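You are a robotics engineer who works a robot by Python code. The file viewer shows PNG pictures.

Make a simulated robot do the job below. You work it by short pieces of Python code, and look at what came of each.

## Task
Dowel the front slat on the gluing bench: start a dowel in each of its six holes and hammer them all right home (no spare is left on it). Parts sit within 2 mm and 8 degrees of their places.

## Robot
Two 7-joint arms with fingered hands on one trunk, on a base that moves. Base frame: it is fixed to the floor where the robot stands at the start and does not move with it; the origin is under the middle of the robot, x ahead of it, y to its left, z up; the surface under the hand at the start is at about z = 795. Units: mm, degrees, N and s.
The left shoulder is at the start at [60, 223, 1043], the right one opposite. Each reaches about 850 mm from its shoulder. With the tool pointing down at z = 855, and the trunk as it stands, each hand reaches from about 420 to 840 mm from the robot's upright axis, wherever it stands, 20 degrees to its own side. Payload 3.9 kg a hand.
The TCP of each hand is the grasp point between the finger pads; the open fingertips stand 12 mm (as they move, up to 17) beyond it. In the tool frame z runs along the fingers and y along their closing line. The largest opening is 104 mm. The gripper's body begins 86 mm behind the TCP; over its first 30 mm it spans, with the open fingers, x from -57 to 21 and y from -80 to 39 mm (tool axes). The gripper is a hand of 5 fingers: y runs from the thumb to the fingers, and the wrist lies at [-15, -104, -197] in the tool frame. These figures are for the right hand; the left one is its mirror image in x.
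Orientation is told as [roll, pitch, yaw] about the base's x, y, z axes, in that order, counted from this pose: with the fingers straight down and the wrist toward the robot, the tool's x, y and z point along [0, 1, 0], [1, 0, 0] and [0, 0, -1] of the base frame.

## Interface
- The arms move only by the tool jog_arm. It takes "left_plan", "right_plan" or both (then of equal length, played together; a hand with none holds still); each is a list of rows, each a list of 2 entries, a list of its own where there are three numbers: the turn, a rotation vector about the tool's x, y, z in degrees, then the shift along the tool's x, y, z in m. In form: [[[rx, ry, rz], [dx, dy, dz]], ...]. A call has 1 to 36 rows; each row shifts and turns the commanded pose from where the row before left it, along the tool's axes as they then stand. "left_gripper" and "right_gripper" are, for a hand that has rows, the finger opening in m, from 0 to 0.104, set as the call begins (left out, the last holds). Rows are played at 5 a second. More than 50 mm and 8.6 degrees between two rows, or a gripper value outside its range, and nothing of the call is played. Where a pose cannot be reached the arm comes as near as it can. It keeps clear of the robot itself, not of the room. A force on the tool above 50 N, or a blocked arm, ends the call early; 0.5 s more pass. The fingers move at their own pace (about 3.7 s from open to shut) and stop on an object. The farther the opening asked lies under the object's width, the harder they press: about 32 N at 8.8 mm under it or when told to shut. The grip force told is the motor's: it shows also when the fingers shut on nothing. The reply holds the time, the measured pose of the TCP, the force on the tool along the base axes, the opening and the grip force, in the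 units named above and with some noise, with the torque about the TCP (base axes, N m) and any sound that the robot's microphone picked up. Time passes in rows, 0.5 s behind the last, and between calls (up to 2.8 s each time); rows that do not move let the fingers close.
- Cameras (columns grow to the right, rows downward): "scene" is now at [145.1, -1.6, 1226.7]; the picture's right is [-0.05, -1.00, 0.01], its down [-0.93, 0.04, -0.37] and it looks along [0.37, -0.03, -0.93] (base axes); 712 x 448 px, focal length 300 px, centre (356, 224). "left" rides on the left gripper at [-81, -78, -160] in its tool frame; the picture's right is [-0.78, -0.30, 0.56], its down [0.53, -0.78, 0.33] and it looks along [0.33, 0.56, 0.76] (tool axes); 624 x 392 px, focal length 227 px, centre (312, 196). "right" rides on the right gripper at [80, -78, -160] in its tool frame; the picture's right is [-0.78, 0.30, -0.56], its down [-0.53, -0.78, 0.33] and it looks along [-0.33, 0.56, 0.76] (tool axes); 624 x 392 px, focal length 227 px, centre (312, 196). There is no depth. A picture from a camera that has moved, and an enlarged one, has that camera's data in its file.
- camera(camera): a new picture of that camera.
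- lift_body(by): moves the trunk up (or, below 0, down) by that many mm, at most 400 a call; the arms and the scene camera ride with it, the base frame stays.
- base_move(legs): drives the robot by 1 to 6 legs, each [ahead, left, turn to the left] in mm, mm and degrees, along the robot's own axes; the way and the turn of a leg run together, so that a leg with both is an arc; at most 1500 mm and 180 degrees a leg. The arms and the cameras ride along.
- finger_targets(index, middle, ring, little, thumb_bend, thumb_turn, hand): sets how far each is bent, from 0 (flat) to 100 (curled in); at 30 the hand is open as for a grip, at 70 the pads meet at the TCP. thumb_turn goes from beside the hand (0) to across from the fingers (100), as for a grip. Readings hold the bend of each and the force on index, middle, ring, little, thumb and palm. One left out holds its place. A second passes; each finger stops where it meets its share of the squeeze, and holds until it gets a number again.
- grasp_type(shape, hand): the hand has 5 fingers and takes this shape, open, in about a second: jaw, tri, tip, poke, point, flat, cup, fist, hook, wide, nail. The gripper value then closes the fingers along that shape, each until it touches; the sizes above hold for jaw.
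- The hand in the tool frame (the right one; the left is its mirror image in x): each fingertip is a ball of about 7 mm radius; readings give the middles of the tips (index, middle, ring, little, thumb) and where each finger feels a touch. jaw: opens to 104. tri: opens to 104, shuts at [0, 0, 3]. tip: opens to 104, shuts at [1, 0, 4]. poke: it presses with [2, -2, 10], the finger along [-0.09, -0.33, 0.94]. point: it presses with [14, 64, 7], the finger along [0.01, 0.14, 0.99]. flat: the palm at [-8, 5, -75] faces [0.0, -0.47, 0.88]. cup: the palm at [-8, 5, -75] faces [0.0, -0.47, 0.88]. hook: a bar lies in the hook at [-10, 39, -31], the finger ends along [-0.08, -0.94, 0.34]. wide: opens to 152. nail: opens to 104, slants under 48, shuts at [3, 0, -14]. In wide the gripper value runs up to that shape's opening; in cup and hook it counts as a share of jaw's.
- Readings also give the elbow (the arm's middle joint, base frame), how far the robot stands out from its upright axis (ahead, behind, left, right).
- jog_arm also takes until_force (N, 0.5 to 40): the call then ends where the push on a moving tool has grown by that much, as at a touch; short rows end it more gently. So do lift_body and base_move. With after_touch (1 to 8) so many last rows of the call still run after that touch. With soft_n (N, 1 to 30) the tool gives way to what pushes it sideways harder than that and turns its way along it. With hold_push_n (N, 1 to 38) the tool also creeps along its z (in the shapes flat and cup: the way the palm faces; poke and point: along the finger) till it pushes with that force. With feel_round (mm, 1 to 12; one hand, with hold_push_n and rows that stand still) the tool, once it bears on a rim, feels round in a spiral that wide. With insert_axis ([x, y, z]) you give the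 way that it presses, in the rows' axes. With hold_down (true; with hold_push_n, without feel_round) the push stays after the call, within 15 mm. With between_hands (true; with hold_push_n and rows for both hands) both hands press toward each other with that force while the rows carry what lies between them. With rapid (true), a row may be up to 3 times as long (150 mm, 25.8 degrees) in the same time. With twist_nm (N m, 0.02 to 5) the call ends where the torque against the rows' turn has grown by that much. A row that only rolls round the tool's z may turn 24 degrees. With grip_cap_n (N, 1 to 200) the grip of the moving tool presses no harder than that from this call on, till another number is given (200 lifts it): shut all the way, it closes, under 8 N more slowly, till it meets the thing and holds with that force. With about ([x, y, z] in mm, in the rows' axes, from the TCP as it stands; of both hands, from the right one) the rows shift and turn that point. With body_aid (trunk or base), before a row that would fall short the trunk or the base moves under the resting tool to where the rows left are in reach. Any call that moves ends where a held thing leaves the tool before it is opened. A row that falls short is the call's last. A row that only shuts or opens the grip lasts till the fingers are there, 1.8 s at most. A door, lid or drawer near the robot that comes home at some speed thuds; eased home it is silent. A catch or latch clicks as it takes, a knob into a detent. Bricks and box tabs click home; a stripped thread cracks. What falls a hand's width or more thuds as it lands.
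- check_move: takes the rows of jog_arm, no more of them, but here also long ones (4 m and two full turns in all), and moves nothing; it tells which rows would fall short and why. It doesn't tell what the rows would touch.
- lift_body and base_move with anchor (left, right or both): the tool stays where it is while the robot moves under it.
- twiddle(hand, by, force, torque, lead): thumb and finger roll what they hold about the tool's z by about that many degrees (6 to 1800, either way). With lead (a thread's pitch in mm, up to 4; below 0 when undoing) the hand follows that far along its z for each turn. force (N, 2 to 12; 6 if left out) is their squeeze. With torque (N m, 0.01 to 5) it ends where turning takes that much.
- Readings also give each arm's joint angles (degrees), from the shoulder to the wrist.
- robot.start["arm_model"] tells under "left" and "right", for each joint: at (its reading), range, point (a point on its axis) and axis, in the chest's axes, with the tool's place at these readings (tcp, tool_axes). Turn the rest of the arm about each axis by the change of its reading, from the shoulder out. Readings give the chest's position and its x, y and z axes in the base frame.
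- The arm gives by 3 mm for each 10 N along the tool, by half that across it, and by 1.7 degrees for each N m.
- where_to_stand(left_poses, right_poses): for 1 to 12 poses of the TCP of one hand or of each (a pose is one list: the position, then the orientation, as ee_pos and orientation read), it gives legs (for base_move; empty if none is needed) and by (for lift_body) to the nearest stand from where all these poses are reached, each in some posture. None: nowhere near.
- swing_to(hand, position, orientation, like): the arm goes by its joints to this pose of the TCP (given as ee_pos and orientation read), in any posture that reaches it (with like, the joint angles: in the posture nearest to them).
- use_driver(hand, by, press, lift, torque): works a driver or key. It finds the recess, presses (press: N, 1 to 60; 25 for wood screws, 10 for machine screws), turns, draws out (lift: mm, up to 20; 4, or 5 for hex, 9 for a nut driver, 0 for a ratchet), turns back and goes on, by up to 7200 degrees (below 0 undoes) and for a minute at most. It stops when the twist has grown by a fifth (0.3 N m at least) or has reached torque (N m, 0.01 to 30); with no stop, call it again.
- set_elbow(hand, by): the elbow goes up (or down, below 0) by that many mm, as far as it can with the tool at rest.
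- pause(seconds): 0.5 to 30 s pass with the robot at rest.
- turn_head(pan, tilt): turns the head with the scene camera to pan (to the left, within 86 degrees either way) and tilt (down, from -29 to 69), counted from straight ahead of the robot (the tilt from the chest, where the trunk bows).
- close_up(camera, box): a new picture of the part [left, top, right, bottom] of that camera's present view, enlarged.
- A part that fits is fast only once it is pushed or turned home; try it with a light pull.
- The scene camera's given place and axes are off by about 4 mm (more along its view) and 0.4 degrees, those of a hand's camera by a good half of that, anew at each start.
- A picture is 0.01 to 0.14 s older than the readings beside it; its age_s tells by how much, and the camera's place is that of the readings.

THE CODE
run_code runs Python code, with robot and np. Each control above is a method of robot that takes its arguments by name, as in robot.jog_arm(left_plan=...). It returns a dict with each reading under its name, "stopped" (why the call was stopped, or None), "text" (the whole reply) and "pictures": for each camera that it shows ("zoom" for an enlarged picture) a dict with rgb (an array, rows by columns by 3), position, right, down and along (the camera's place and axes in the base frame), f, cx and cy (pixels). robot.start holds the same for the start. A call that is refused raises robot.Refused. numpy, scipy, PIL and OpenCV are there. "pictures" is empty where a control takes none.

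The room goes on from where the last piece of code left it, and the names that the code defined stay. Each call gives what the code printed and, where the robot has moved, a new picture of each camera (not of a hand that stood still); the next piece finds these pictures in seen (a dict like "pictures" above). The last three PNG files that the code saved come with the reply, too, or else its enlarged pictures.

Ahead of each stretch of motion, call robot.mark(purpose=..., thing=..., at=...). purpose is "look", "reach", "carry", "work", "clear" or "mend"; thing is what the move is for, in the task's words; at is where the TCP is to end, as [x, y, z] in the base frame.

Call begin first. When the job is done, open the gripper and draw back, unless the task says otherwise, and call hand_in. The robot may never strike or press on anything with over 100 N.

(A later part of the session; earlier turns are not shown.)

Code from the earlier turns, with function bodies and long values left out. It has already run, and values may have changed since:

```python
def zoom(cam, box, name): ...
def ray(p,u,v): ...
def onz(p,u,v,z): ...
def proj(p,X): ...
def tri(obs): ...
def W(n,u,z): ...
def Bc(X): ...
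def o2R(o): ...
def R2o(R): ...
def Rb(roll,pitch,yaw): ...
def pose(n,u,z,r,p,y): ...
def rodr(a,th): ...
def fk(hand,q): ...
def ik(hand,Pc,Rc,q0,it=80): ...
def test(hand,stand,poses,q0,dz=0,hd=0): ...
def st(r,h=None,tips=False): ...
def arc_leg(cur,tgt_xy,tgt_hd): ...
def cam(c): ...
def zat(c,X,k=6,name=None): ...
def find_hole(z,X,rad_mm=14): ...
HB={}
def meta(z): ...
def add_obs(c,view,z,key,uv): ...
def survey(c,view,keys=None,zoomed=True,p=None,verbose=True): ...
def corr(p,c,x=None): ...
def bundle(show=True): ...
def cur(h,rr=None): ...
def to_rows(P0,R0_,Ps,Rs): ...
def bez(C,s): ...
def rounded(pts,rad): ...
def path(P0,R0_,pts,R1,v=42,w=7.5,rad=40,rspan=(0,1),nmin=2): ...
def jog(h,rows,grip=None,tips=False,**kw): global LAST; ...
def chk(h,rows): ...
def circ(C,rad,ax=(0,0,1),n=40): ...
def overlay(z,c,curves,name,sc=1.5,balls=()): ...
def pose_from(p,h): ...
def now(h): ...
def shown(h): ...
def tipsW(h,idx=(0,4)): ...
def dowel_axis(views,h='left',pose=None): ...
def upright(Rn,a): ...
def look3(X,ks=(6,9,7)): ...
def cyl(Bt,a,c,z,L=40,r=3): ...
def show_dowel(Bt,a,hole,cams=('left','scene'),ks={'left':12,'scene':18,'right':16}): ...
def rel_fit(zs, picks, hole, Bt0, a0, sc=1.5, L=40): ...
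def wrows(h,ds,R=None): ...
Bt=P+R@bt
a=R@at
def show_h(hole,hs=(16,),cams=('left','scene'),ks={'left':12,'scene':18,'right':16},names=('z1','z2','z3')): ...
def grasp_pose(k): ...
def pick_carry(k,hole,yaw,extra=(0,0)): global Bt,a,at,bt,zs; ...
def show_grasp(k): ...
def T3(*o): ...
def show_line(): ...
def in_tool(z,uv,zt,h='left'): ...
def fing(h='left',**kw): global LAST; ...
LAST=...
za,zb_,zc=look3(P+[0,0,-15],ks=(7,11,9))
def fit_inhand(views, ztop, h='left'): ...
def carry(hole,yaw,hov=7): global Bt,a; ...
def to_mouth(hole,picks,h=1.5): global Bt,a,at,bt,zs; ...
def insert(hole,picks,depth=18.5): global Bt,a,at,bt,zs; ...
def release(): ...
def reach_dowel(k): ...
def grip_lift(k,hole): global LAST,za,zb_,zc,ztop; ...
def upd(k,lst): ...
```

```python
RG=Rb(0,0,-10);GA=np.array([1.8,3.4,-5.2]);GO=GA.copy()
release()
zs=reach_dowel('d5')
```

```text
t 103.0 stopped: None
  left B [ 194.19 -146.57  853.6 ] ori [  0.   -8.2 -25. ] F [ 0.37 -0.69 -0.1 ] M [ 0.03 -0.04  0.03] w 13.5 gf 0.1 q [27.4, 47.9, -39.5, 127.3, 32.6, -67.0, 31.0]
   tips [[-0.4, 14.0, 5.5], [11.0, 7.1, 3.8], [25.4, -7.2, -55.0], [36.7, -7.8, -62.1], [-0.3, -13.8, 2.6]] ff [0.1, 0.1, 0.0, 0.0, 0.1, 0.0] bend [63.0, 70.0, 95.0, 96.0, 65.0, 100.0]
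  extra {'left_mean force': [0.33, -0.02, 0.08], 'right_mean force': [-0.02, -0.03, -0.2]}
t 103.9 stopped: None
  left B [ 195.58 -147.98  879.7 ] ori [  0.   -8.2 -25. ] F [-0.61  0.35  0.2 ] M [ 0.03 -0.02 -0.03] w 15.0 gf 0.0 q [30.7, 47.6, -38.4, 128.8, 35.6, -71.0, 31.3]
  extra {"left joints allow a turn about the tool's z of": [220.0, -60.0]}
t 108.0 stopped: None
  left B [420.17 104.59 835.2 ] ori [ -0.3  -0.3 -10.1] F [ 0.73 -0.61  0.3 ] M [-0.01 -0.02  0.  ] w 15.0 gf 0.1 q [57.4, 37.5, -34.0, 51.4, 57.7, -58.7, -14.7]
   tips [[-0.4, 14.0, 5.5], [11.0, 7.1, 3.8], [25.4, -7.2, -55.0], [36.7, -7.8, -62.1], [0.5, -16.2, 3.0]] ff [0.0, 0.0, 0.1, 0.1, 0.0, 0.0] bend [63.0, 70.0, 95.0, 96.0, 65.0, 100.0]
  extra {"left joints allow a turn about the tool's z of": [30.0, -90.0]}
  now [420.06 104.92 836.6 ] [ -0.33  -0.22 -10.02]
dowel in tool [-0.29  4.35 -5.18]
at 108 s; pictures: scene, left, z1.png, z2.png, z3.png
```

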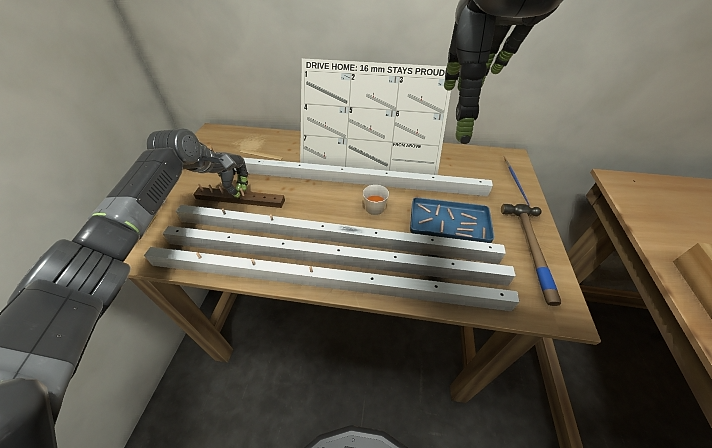

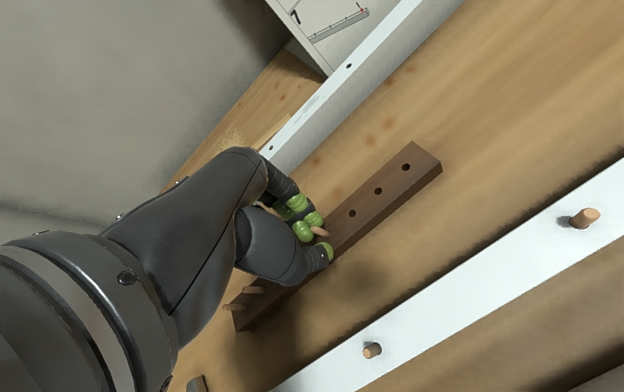

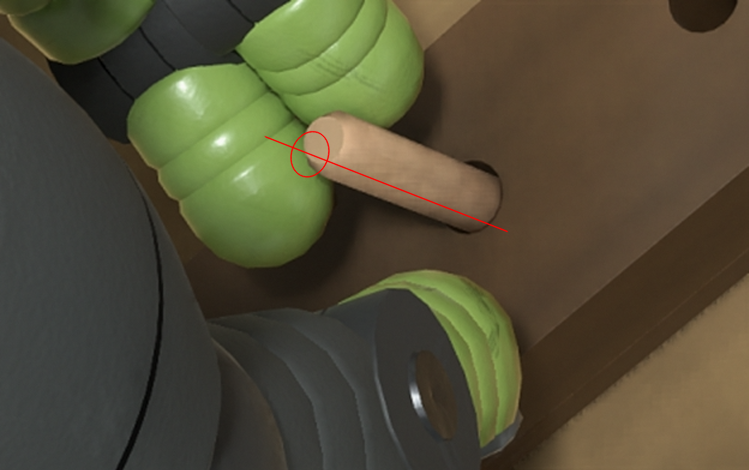

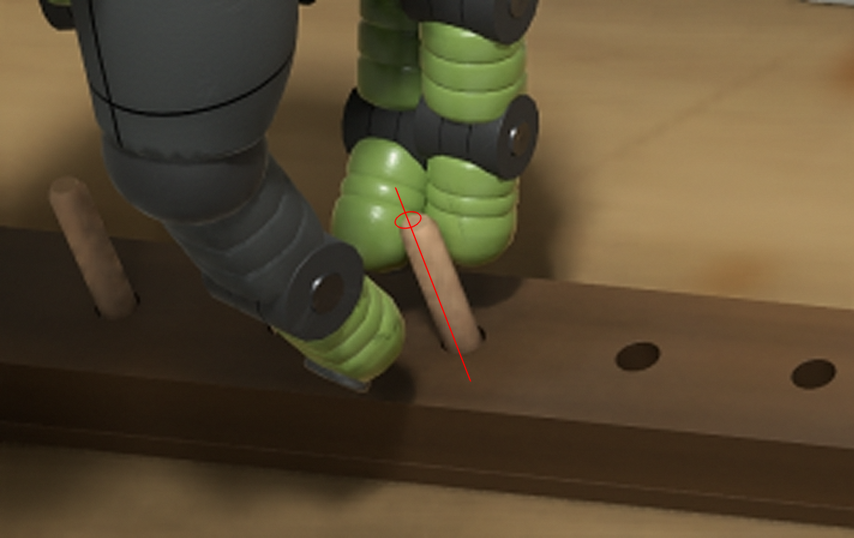

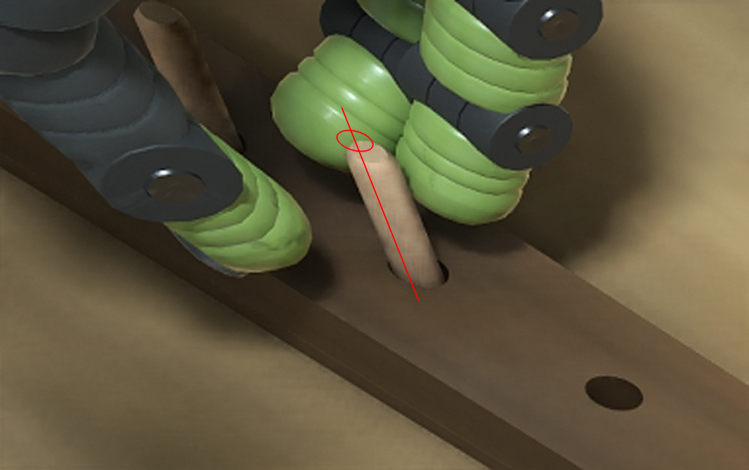

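```python
GA=np.array([1.9,4.0,-5.4]);GO=GA.copy()
grip_lift('d5','f4')
```

```text
t 108.6 stopped: None
  left B [419.6  102.34 835.7 ] ori [ -0.4  -0.3 -10.1] F [0.62 1.58 0.7 ] M [ 0.01  0.01 -0.01] w 15.0 gf 0.1 q [57.2, 37.5, -34.1, 52.1, 57.4, -58.8, -14.0]
  extra {"left joints allow a turn about the tool's z of": [30.0, -100.0]}
t 109.5 stopped: None
  left B [419.55 102.47 835.6 ] ori [ -0.3  -0.3 -10.1] F [-0.22 -0.56  0.6 ] M [-0.01 -0.04 -0.01] w 5.1 gf 0.2 q [57.2, 37.5, -34.1, 52.0, 57.4, -58.8, -14.0]
   tips [[-0.4, 14.0, 5.5], [11.0, 7.1, 3.8], [25.4, -7.2, -55.0], [36.7, -7.8, -62.1], [-0.3, -5.0, 2.5]] ff [0.0, 0.0, 0.1, 0.1, 0.0, 0.1] bend [63.0, 70.0, 95.0, 96.0, 72.0, 100.0]
  extra {'left_mean force': [0.22, 0.13, 0.27], 'right_mean force': [0.25, 0.01, 0.1]}
t 110.2 stopped: None
  left B [419.58 102.56 835.6 ] ori [ -0.3  -0.3 -10.1] F [ 0.15 -0.7  -0.5 ] M [ 0.01 -0.02  0.02] w 4.2 gf 0.5 q [57.2, 37.5, -34.1, 52.0, 57.4, -58.7, -14.0]
   tips [[-0.9, 15.9, 5.0], [11.0, 7.1, 3.8], [25.4, -7.2, -55.0], [36.7, -7.8, -62.1], [0.0, -3.6, 2.4]] ff [0.6, 0.0, 0.0, 0.1, 0.3, 0.0] bend [62.0, 70.0, 95.0, 96.0, 72.0, 100.0]
  extra {'left_mean force': [-0.02, 0.13, 0.1], 'left_touch': [[2.8, 12.4, 1.4], None, None, None, None], 'right_mean force': [0.36, -0.19, 0.32]}
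t 110.8 stopped: None
  left B [419.58 102.56 835.6 ] ori [ -0.3  -0.3 -10.1] F [ 0.3   0.21 -0.3 ] M [ 0.01  0.01 -0.01] w 4.2 gf 0.1 q [57.2, 37.5, -34.1, 52.0, 57.4, -58.7, -14.0]
   tips [[-0.9, 15.9, 5.0], [11.0, 7.1, 3.8], [25.4, -7.2, -55.0], [36.7, -7.8, -62.1], [0.0, -3.6, 2.4]] ff [0.6, 0.1, 0.0, 0.1, 0.2, 0.0] bend [62.0, 70.0, 95.0, 96.0, 72.0, 100.0]
  extra {'left_mean force': [0.02, -0.04, 0.26], 'left_touch': [[2.8, 12.6, 0.5], None, None, None, None], 'right_mean force': [0.1, -0.26, 0.05]}
t 111.3 stopped: None
  left B [419.58 102.56 835.6 ] ori [ -0.3  -0.3 -10.1] F [ 0.18  0.47 -0.3 ] M [-0.    0.02  0.01] w 4.2 gf 0.5 q [57.2, 37.5, -34.1, 52.0, 57.4, -58.7, -14.0]
   tips [[-0.9, 15.9, 5.0], [11.0, 7.1, 3.8], [25.4, -7.2, -55.0], [36.7, -7.8, -62.1], [0.0, -3.6, 2.4]] ff [0.6, 0.0, 0.0, 0.0, 0.3, 0.1] bend [62.0, 70.0, 95.0, 96.0, 72.0, 100.0]
  extra {'left_mean force': [-0.62, -0.15, -0.68], 'left_touch': [[3.4, 13.9, 1.5], None, None, None, None], 'right_mean force': [0.12, -0.05, 0.34]}
Traceback (most recent call last):
  File "code65", line 2, in <module>
    grip_lift('d5','f4')
    ~~~~~~~~~^^^^^^^^^^^
  File "code60", line 11, in grip_lift
    show_line();raise Exception('weak grip')
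                ^^^^^^^^^^^^^^^^^^^^^^^^^^^^
Exception: weak grip
at 111 s; pictures: scene, left, z1.png, z2.png, z3.png
```

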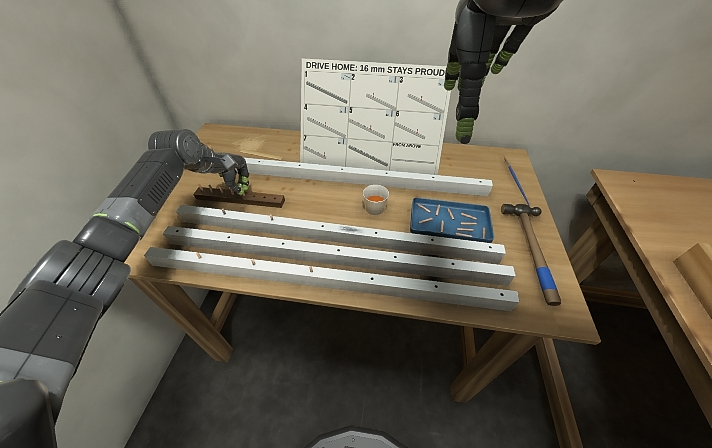

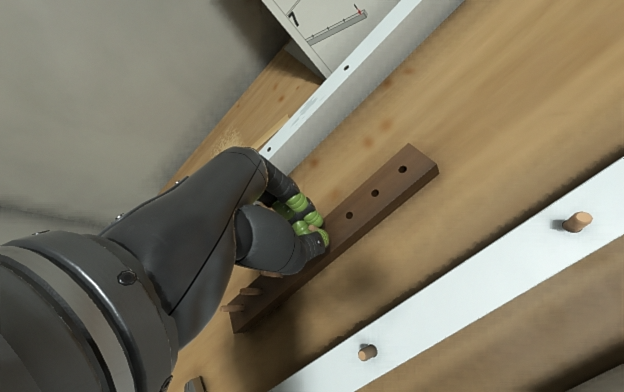

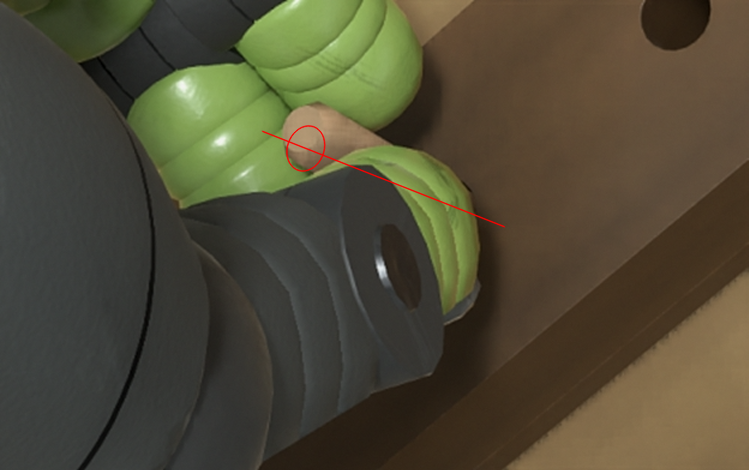

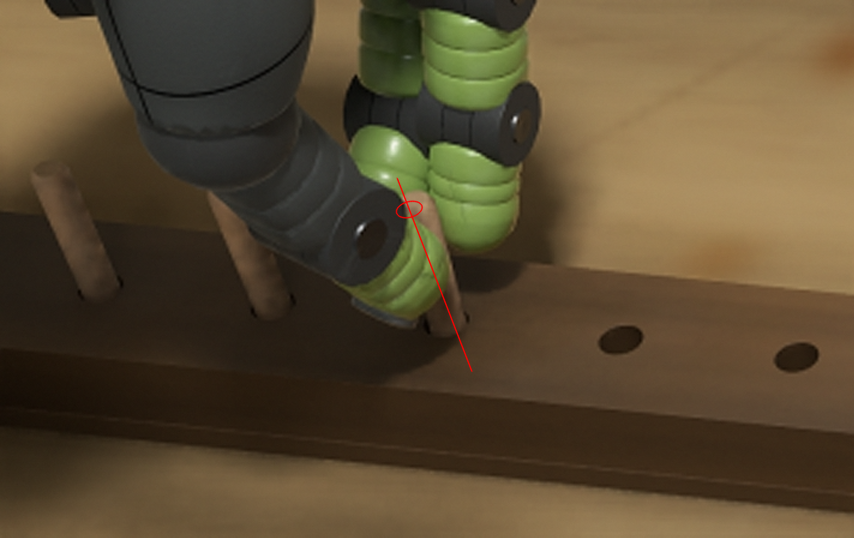

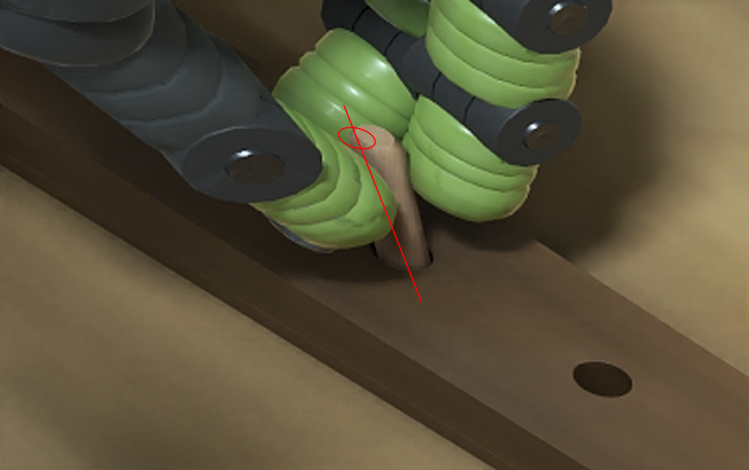

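```python
def lift(k,hole):
    global za,zb_,zc,ztop
    ff=LAST['left_finger forces']
    if not(ff[4]>0.8 and ff[0]+ff[1]>1.0):
        show_line();raise Exception('weak grip')
    P,R=shown('left');ztop=(R.T@(HB[k]-P))[2];print('ztop',ztop)
    robot.mark(purpose='carry',thing='dowel to hole %s of the front slat'%hole[1],at=(HB[hole]+[0,0,42]).tolist())
    jog('left',wrows('left',[[0,0,d] for d in (4,7,8,12,14,10)]),tips=True);P,R=shown('left')
    za,zb_,zc=look3(P+[0,0,-15],ks=(7,11,9))
fing(thumb_bend=72.85)
lift('d5','f4')
```

```text
t 112.2 stopped: None
  left B [419.58 102.56 835.6 ] ori [ -0.3  -0.3 -10.1] F [-0.28  0.11 -0.2 ] M [ 0.04 -0.01  0.01] w 4.2 gf 0.4 q [57.2, 37.5, -34.1, 52.0, 57.4, -58.7, -14.0]
   tips [[-0.9, 15.9, 5.0], [11.0, 7.1, 3.8], [25.4, -7.2, -55.0], [36.7, -7.8, -62.1], [0.0, -3.6, 2.4]] ff [0.5, 0.1, 0.0, 0.1, 0.4, 0.0] bend [62.0, 70.0, 95.0, 96.0, 72.0, 100.0]
  extra {'left_mean force': [0.21, 0.04, 0.13], 'left_touch': [[3.5, 12.8, 0.7], None, None, None, None], 'right_mean force': [-0.07, -0.08, -0.08]}
Traceback (most recent call last):
  File "code66", line 11, in <module>
    lift('d5','f4')
    ~~~~^^^^^^^^^^^
  File "code66", line 5, in lift
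    show_line();raise Exception('weak grip')
                ^^^^^^^^^^^^^^^^^^^^^^^^^^^^
Exception: weak grip
at 112 s; pictures: scene, z1.png, z2.png, z3.png
```

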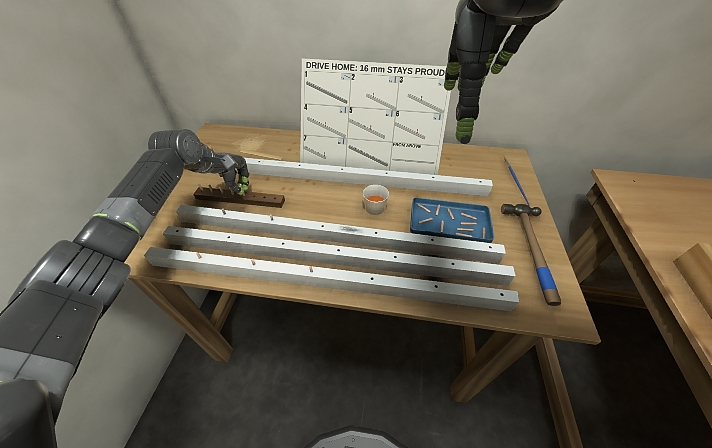

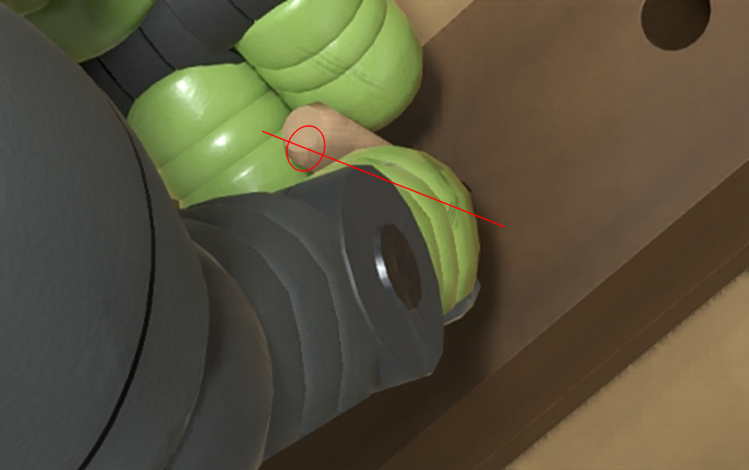

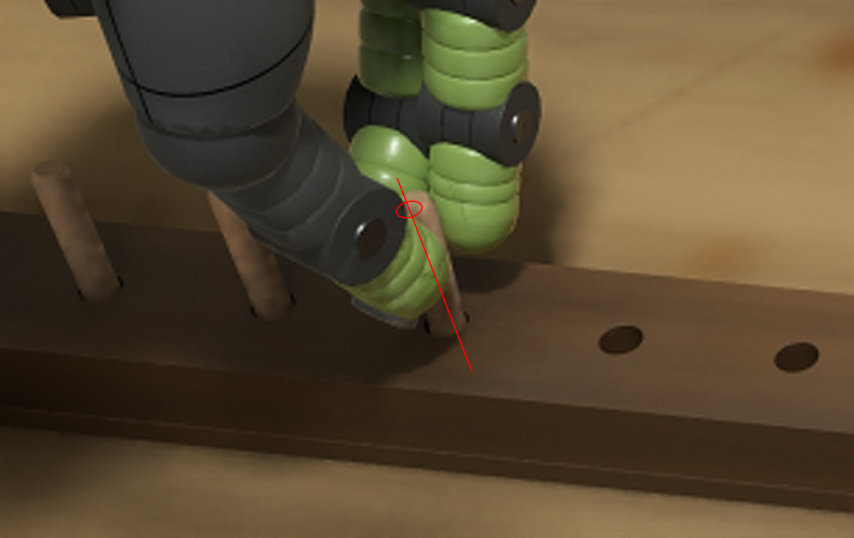

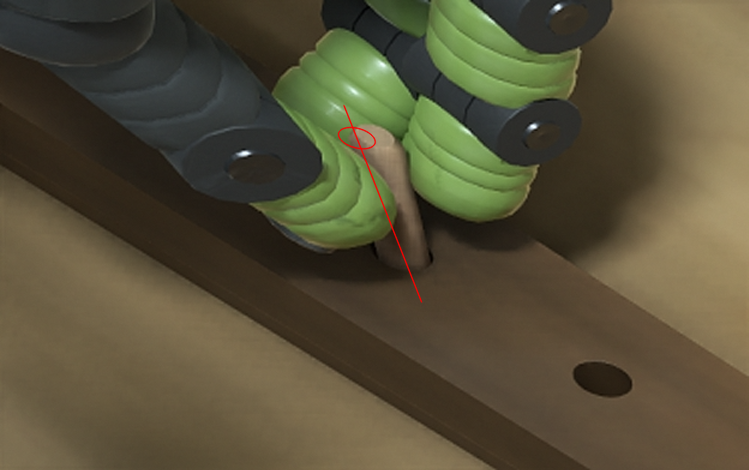

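```python
fing(thumb_bend=73.1)
zs=show_line()
```

```text
t 113.7 stopped: None
  left B [419.58 102.56 835.6 ] ori [ -0.3  -0.3 -10.1] F [-0.13  0.48  0.1 ] M [-0.02  0.01 -0.02] w 3.4 gf 1.0 q [57.2, 37.5, -34.1, 52.0, 57.4, -58.7, -14.0]
   tips [[-0.9, 15.9, 5.0], [11.0, 7.1, 3.8], [25.4, -7.2, -55.0], [36.7, -7.8, -62.1], [0.3, -2.6, 0.8]] ff [0.9, 0.7, 0.0, 0.1, 0.5, 0.1] bend [61.0, 70.0, 95.0, 96.0, 72.0, 100.0]
  extra {'left_mean force': [0.12, -0.03, -0.01], 'left_touch': [[2.0, 12.1, 3.3], [4.4, 9.2, 2.4], None, None, [1.0, 4.3, 2.1]], 'right_mean force': [0.08, -0.1, 0.02]}
at 114 s; pictures: scene, z1.png, z2.png, z3.png
```

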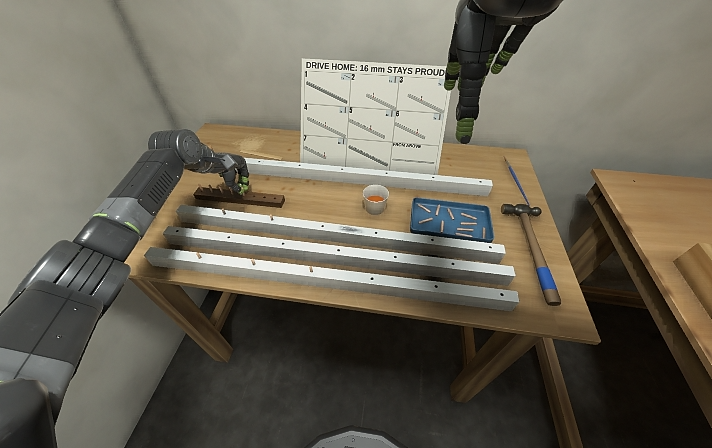

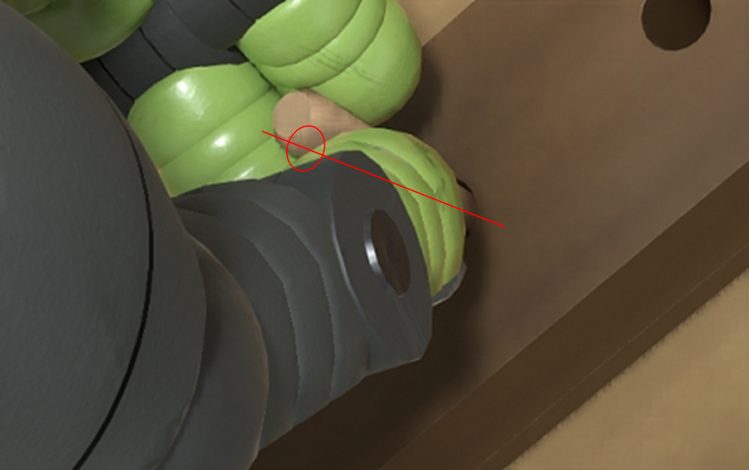

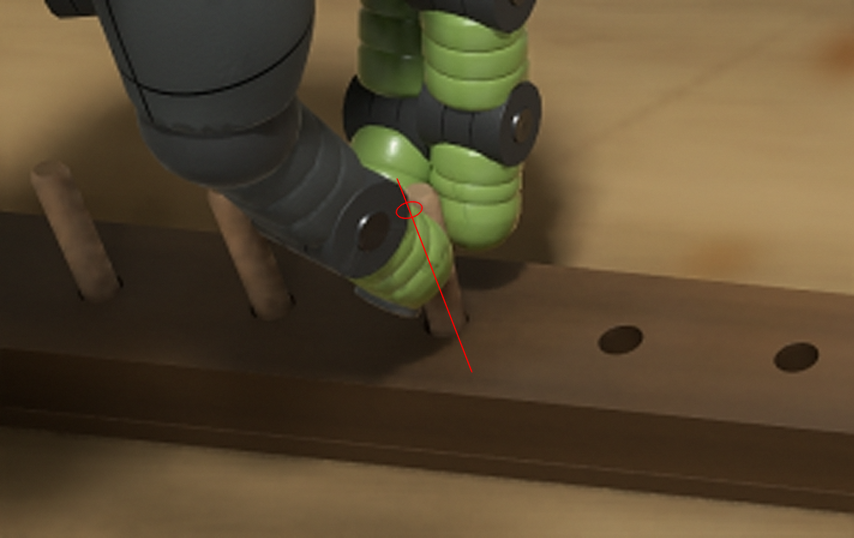

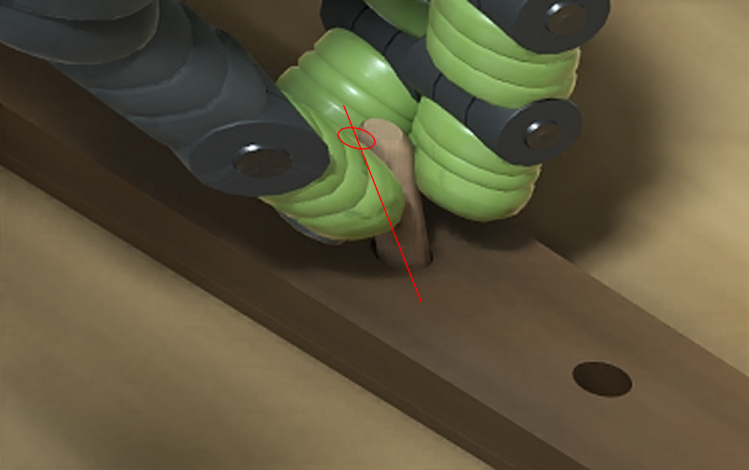

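```python
def lift(k,hole):
    global za,zb_,zc,ztop
    ff=LAST['left_finger forces']
    if not(ff[4]>0.4 and ff[0]+ff[1]>1.0):
        show_line();raise Exception('weak grip')
    P,R=shown('left');ztop=(R.T@(HB[k]-P))[2];print('ztop',ztop)
    robot.mark(purpose='carry',thing='dowel to hole %s of the front slat'%hole[1],at=(HB[hole]+[0,0,42]).tolist())
    jog('left',wrows('left',[[0,0,d] for d in (4,7,8,12,14,10)]),tips=True);P,R=shown('left')
    za,zb_,zc=look3(P+[0,0,-15],ks=(7,11,9))
lift('d5','f4')
```

```text
now [419.13 101.92 835.82] [ -0.45  -0.21 -10.01]
ztop -5.9867360633211
t 115.6 stopped: None
  left B [419.25 101.72 890.6 ] ori [ -0.3  -0.3 -10.1] F [-0.59  0.13  0.1 ] M [-0.01 -0.01  0.01] w 3.0 gf 1.5 q [61.3, 39.9, -35.4, 56.5, 58.1, -64.7, -10.5]
   tips [[-0.9, 15.9, 5.0], [10.6, 6.6, 3.8], [25.4, -7.2, -55.0], [36.7, -7.8, -62.1], [-1.5, -3.1, 0.4]] ff [1.5, 0.9, 0.0, 0.1, 1.1, 0.0] bend [62.0, 70.0, 95.0, 96.0, 72.0, 100.0]
  extra {'left_touch': [[2.0, 12.1, 1.9], [4.1, 7.7, 2.6], None, None, [1.5, 3.6, 2.4]], "left joints allow a turn about the tool's z of": [30.0, -100.0]}
  now [420.14 100.64 890.67] [-0.5  -0.15 -9.98]
at 116 s; pictures: scene, left, z1.png, z2.png, z3.png
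```

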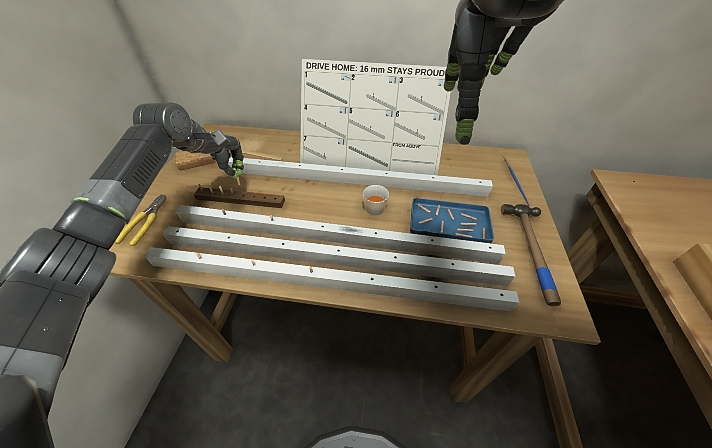

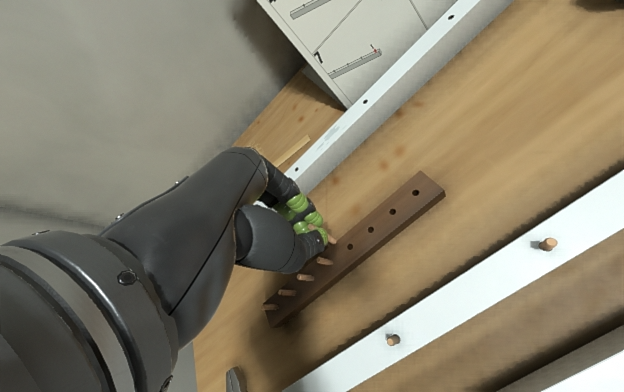

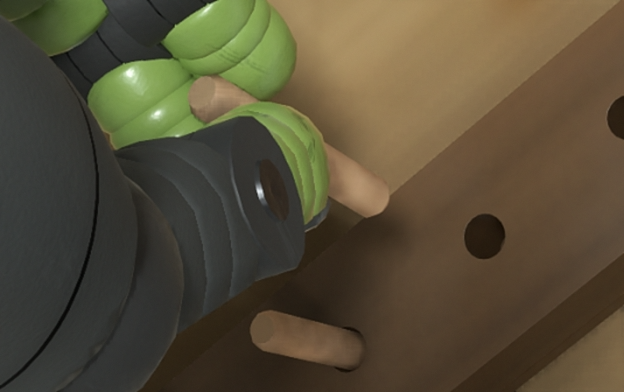

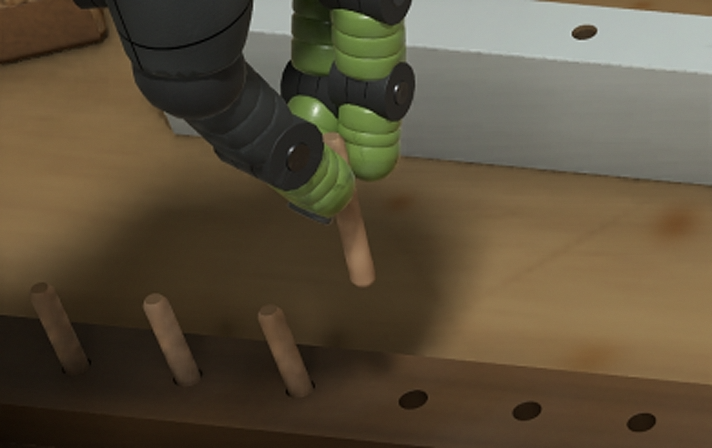

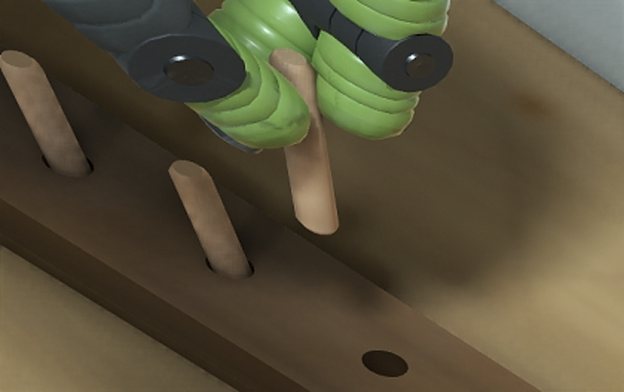

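```python
bt,at=fit_inhand([(za,(202,97),(376,201)),(zb_,(332,137),(363,280)),(zc,(287,56),(320,226))],ztop)
upd('d4',[(za,(262,331)),(zb_,(269,311)),(zc,(185,168))])
upd('d3',[(zb_,(153,299)),(zc,(15,58))])
carry('f4',-55,hov=8)
zs=show_dowel(Bt,a,HB['f4'],cams=('left','scene','right'))
```

```text
top [ 1.45  5.74 -6.64] tip [ 1.98  0.16 32.96] lean [ 0.75 -7.99] res [ 0.1  0.6 -0.6  0.1  0.2 -0.2 -1.3 -0.5  1.7  0.6 -1.1 -0.2  1.   0.6 -0.8 -0.5 -0.5 -0.3 -0.8  0.  -0.5]
d4 [[423.81 133.22 841.8 ]
 [423.36 134.29 841.8 ]
 [423.58 134.04 841.8 ]] [422.76 133.64 841.8 ]
d3 [[423.3  164.68 841.8 ]
 [423.41 163.95 841.8 ]] [422.38 163.59 841.8 ]
t 119.4 stopped: None
  left B [ 195.22 -274.12  873.5 ] ori [ -0.6  -7.5 -54.8] F [ 0.09 -0.04 -0.7 ] M [-0.02  0.01  0.01] w 3.0 gf 1.9 q [41.5, 31.8, -48.2, 116.5, 50.1, -68.8, 5.5]
   tips [[-0.9, 15.9, 5.0], [10.6, 6.6, 3.8], [25.4, -7.2, -55.0], [36.7, -7.8, -62.1], [-1.5, -3.1, 0.4]] ff [1.6, 1.0, 0.0, 0.0, 1.2, 0.1] bend [62.0, 70.0, 95.0, 96.0, 72.0, 100.0]
  extra {'left_touch': [[1.5, 11.6, 2.5], [4.3, 8.5, 2.6], None, None, [0.6, 3.5, 1.4]], "left joints allow a turn about the tool's z of": [190.0, -80.0]}
  now [ 195.63 -274.23  873.25] [ -0.66  -7.58 -54.83]
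tip-hole [-0.99 -0.58  4.3 ]
at 119 s; pictures: scene, left, z1.png, z2.png, z3.png
```

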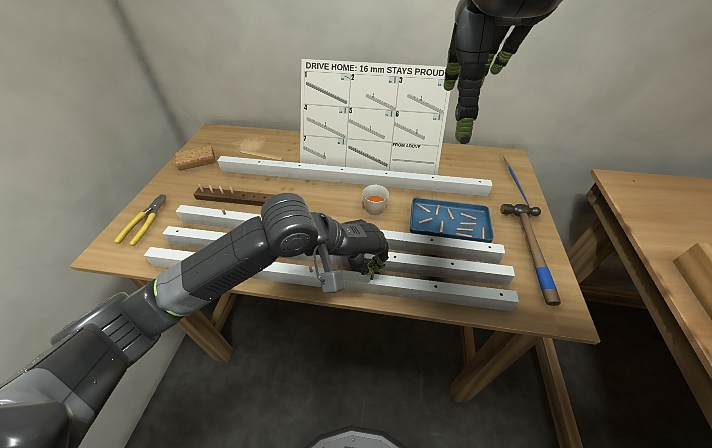

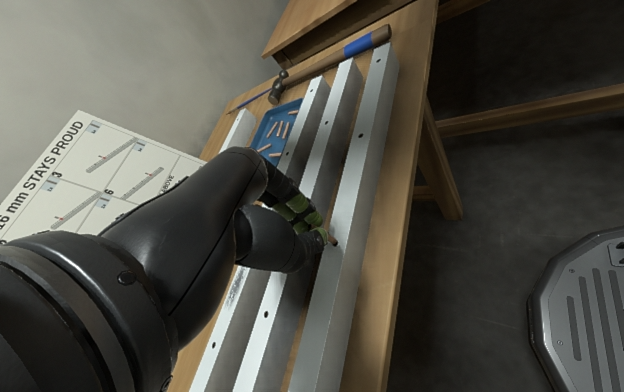

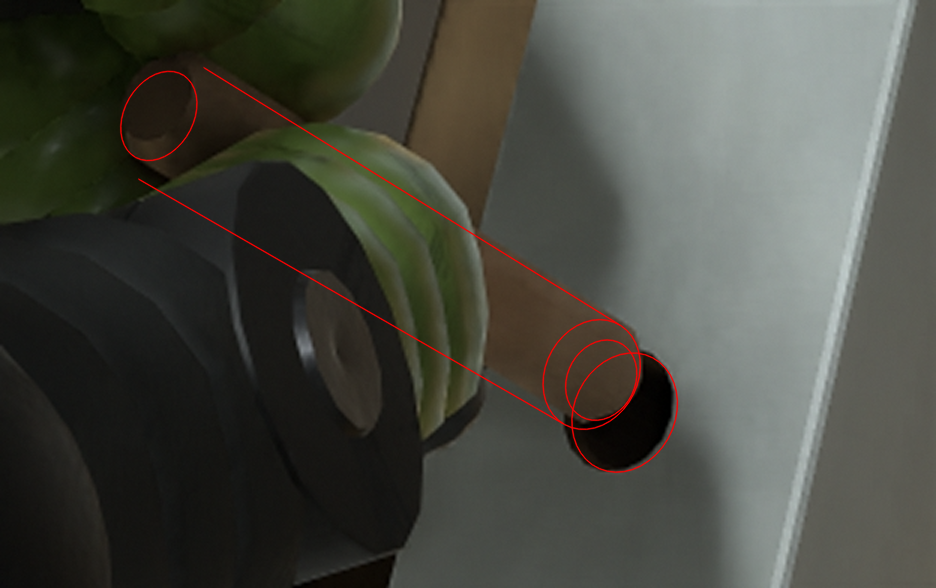

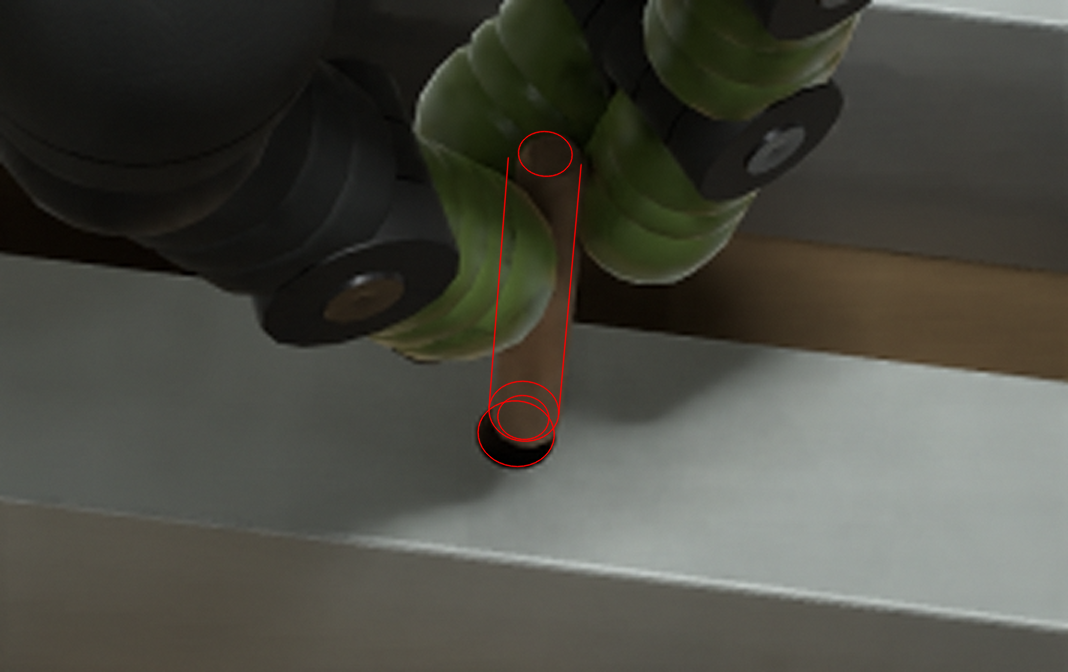

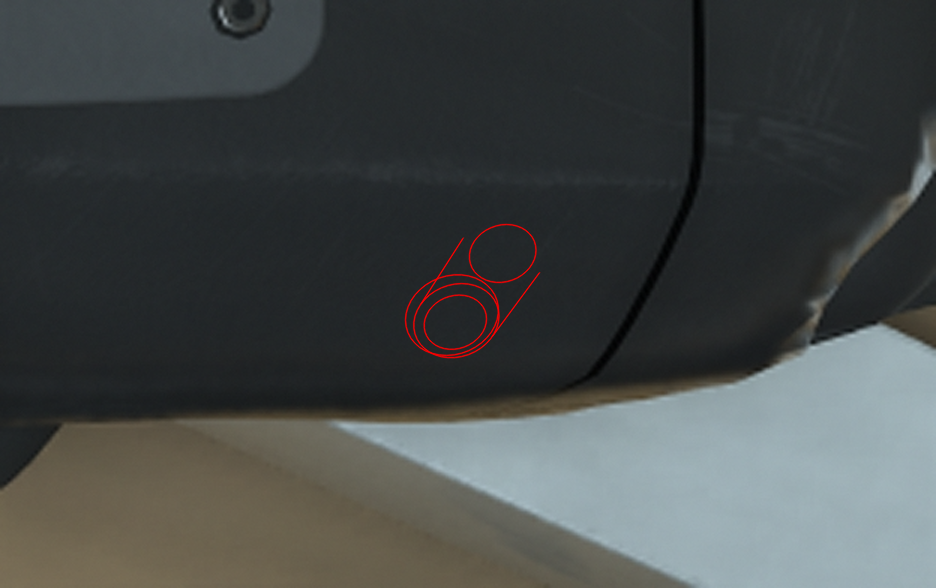

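```python
zs=zs[:2]
to_mouth('f4',[((158,110),(604,377),(620,411)),((547,156),(525,423),(515,434))],h=1.8)
```

```text
tip-hole [-1.29 -0.82  4.08] lean deg (n,u) [-0.66  0.45] res [ 0.17 -0.2   0.04  0.16 -0.23 -0.19  0.11 -0.04 -0.08 -0.13 -0.09  0.07 -0.25 -0.11] sd [0.39 0.16 0.56 0.38 0.3 ]
t 120.4 stopped: None
  left B [ 196.64 -271.89  872.7 ] ori [ -0.5  -7.7 -54.8] F [ 0.09 -0.04  0.3 ] M [ 0.01 -0.01 -0.01] w 3.0 gf 1.7 q [41.4, 31.9, -48.1, 116.1, 50.3, -68.4, 5.0]
  extra {'left_touch': [[2.4, 11.6, 1.5], [4.2, 8.1, 2.8], None, None, [1.3, 4.9, 1.6]], "left joints allow a turn about the tool's z of": [190.0, -80.0]}
  now [ 197.63 -272.86  872.05] [ -0.65  -7.51 -54.75]
[0.7  0.59 2.88]
at 120 s; pictures: scene, z1.png, z2.png
```

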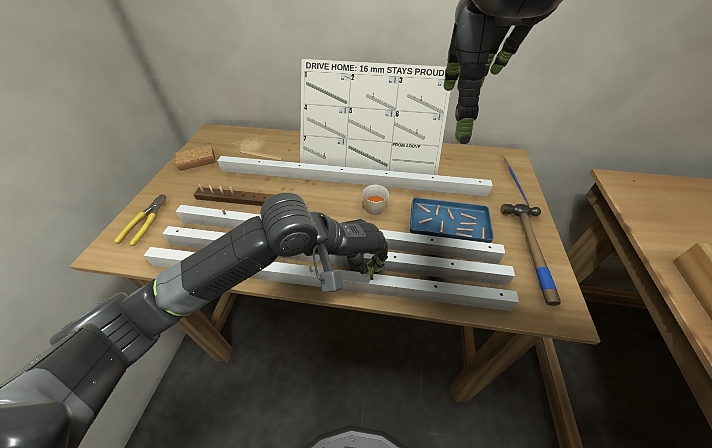

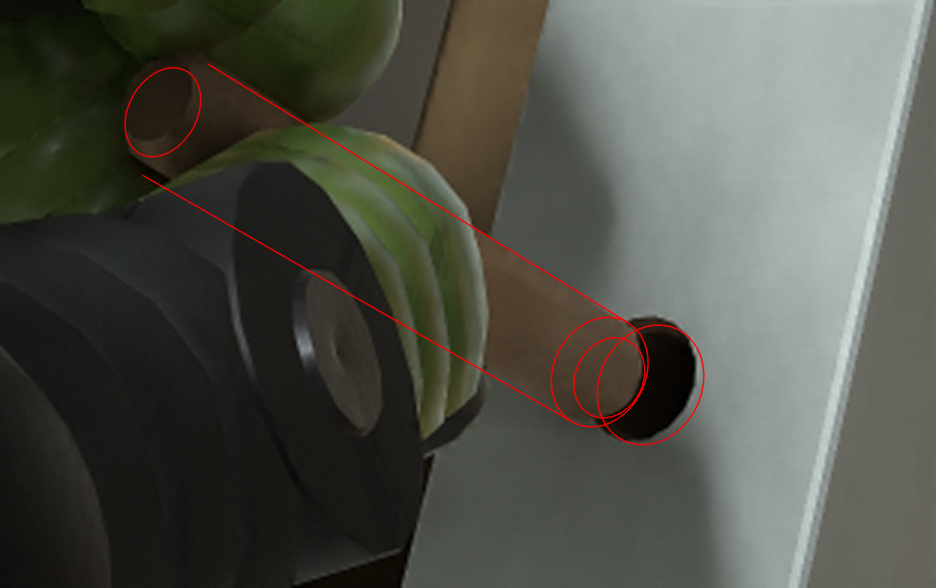

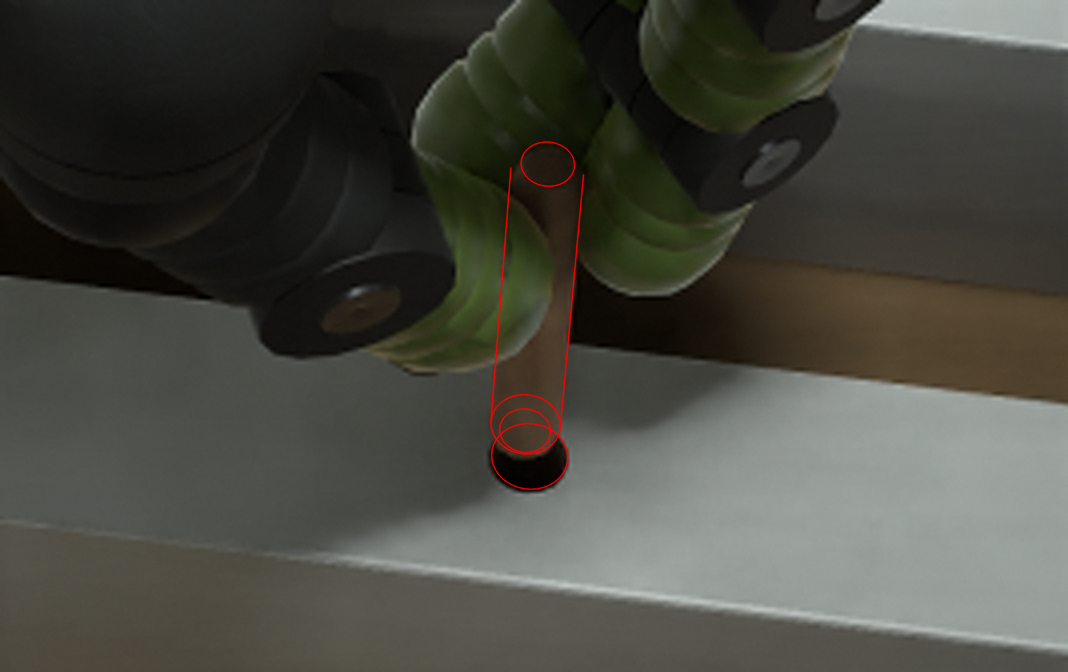

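```python
def insert(hole,picks,depth=16,gain=0.7):
    global Bt,a,zs,bt,at
    P,R=now('left')
    Bt2,a2=rel_fit(zs,picks,HB[hole],Bt,a);bt=R.T@(Bt2-P);at=R.T@a2
    d=HB[hole]-Bt2;h=-d[2];lat=d*[gain,gain,0]
    robot.mark(purpose='work',thing='start the dowel in hole %s'%hole[1],at=(P+d-[0,0,depth]).tolist())
    if h>3: ds=[lat*.7-[0,0,(h-2)*.5],lat*.3-[0,0,(h-2)*.5]];h=2
    else: ds=[lat-[0,0,.5]];h-=.5
    ds+=[[0,0,-1.5],[0,0,-1.5],[0,0,-2]];rest=h+depth-5;n=int(np.ceil(rest/3));ds+=[[0,0,-rest/n]]*n
    jog('left',wrows('left',ds),until_force=2.5);P,R=shown('left');cam('scene');cam('right')
    Bt=P+R@bt;a=R@at;print(Bc(Bt-HB[hole]))
    zs=show_dowel(Bt,a,HB[hole],cams=[z['cam'] for z in zs][:2])
insert('f4',[((161,109),(607,376),(643,379)),((543,167),(522,435),(528,457))])
```

```text
tip-hole [0.39 0.7  2.78] lean deg (n,u) [-0.79  0.48] res [ 0.08 -0.17 -0.25  0.3  -0.16 -0.1   0.38  0.22 -0.13 -0.   -0.04 -0.28  0.03 -0.05] sd [0.39 0.16 0.56 0.38 0.31]
t 122.6 stopped: None
  left B [ 195.92 -272.89  853.4 ] ori [ -0.5  -7.7 -54.8] F [-0.84  0.33 -0.9 ] M [-0.    0.02 -0.02] w 3.0 gf 2.3 q [39.4, 32.1, -48.9, 114.9, 48.9, -65.9, 3.9]
  extra {'left_touch': [[1.8, 12.0, 1.7], [4.1, 8.2, 3.1], None, None, [1.1, 3.1, 1.7]], "left joints allow a turn about the tool's z of": [190.0, -90.0]}
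  now [ 195.73 -273.38  853.35] [ -0.69  -7.54 -54.81]
[ -1.52   0.16 -15.92]
at 123 s; pictures: scene, left, z1.png, z2.png
```

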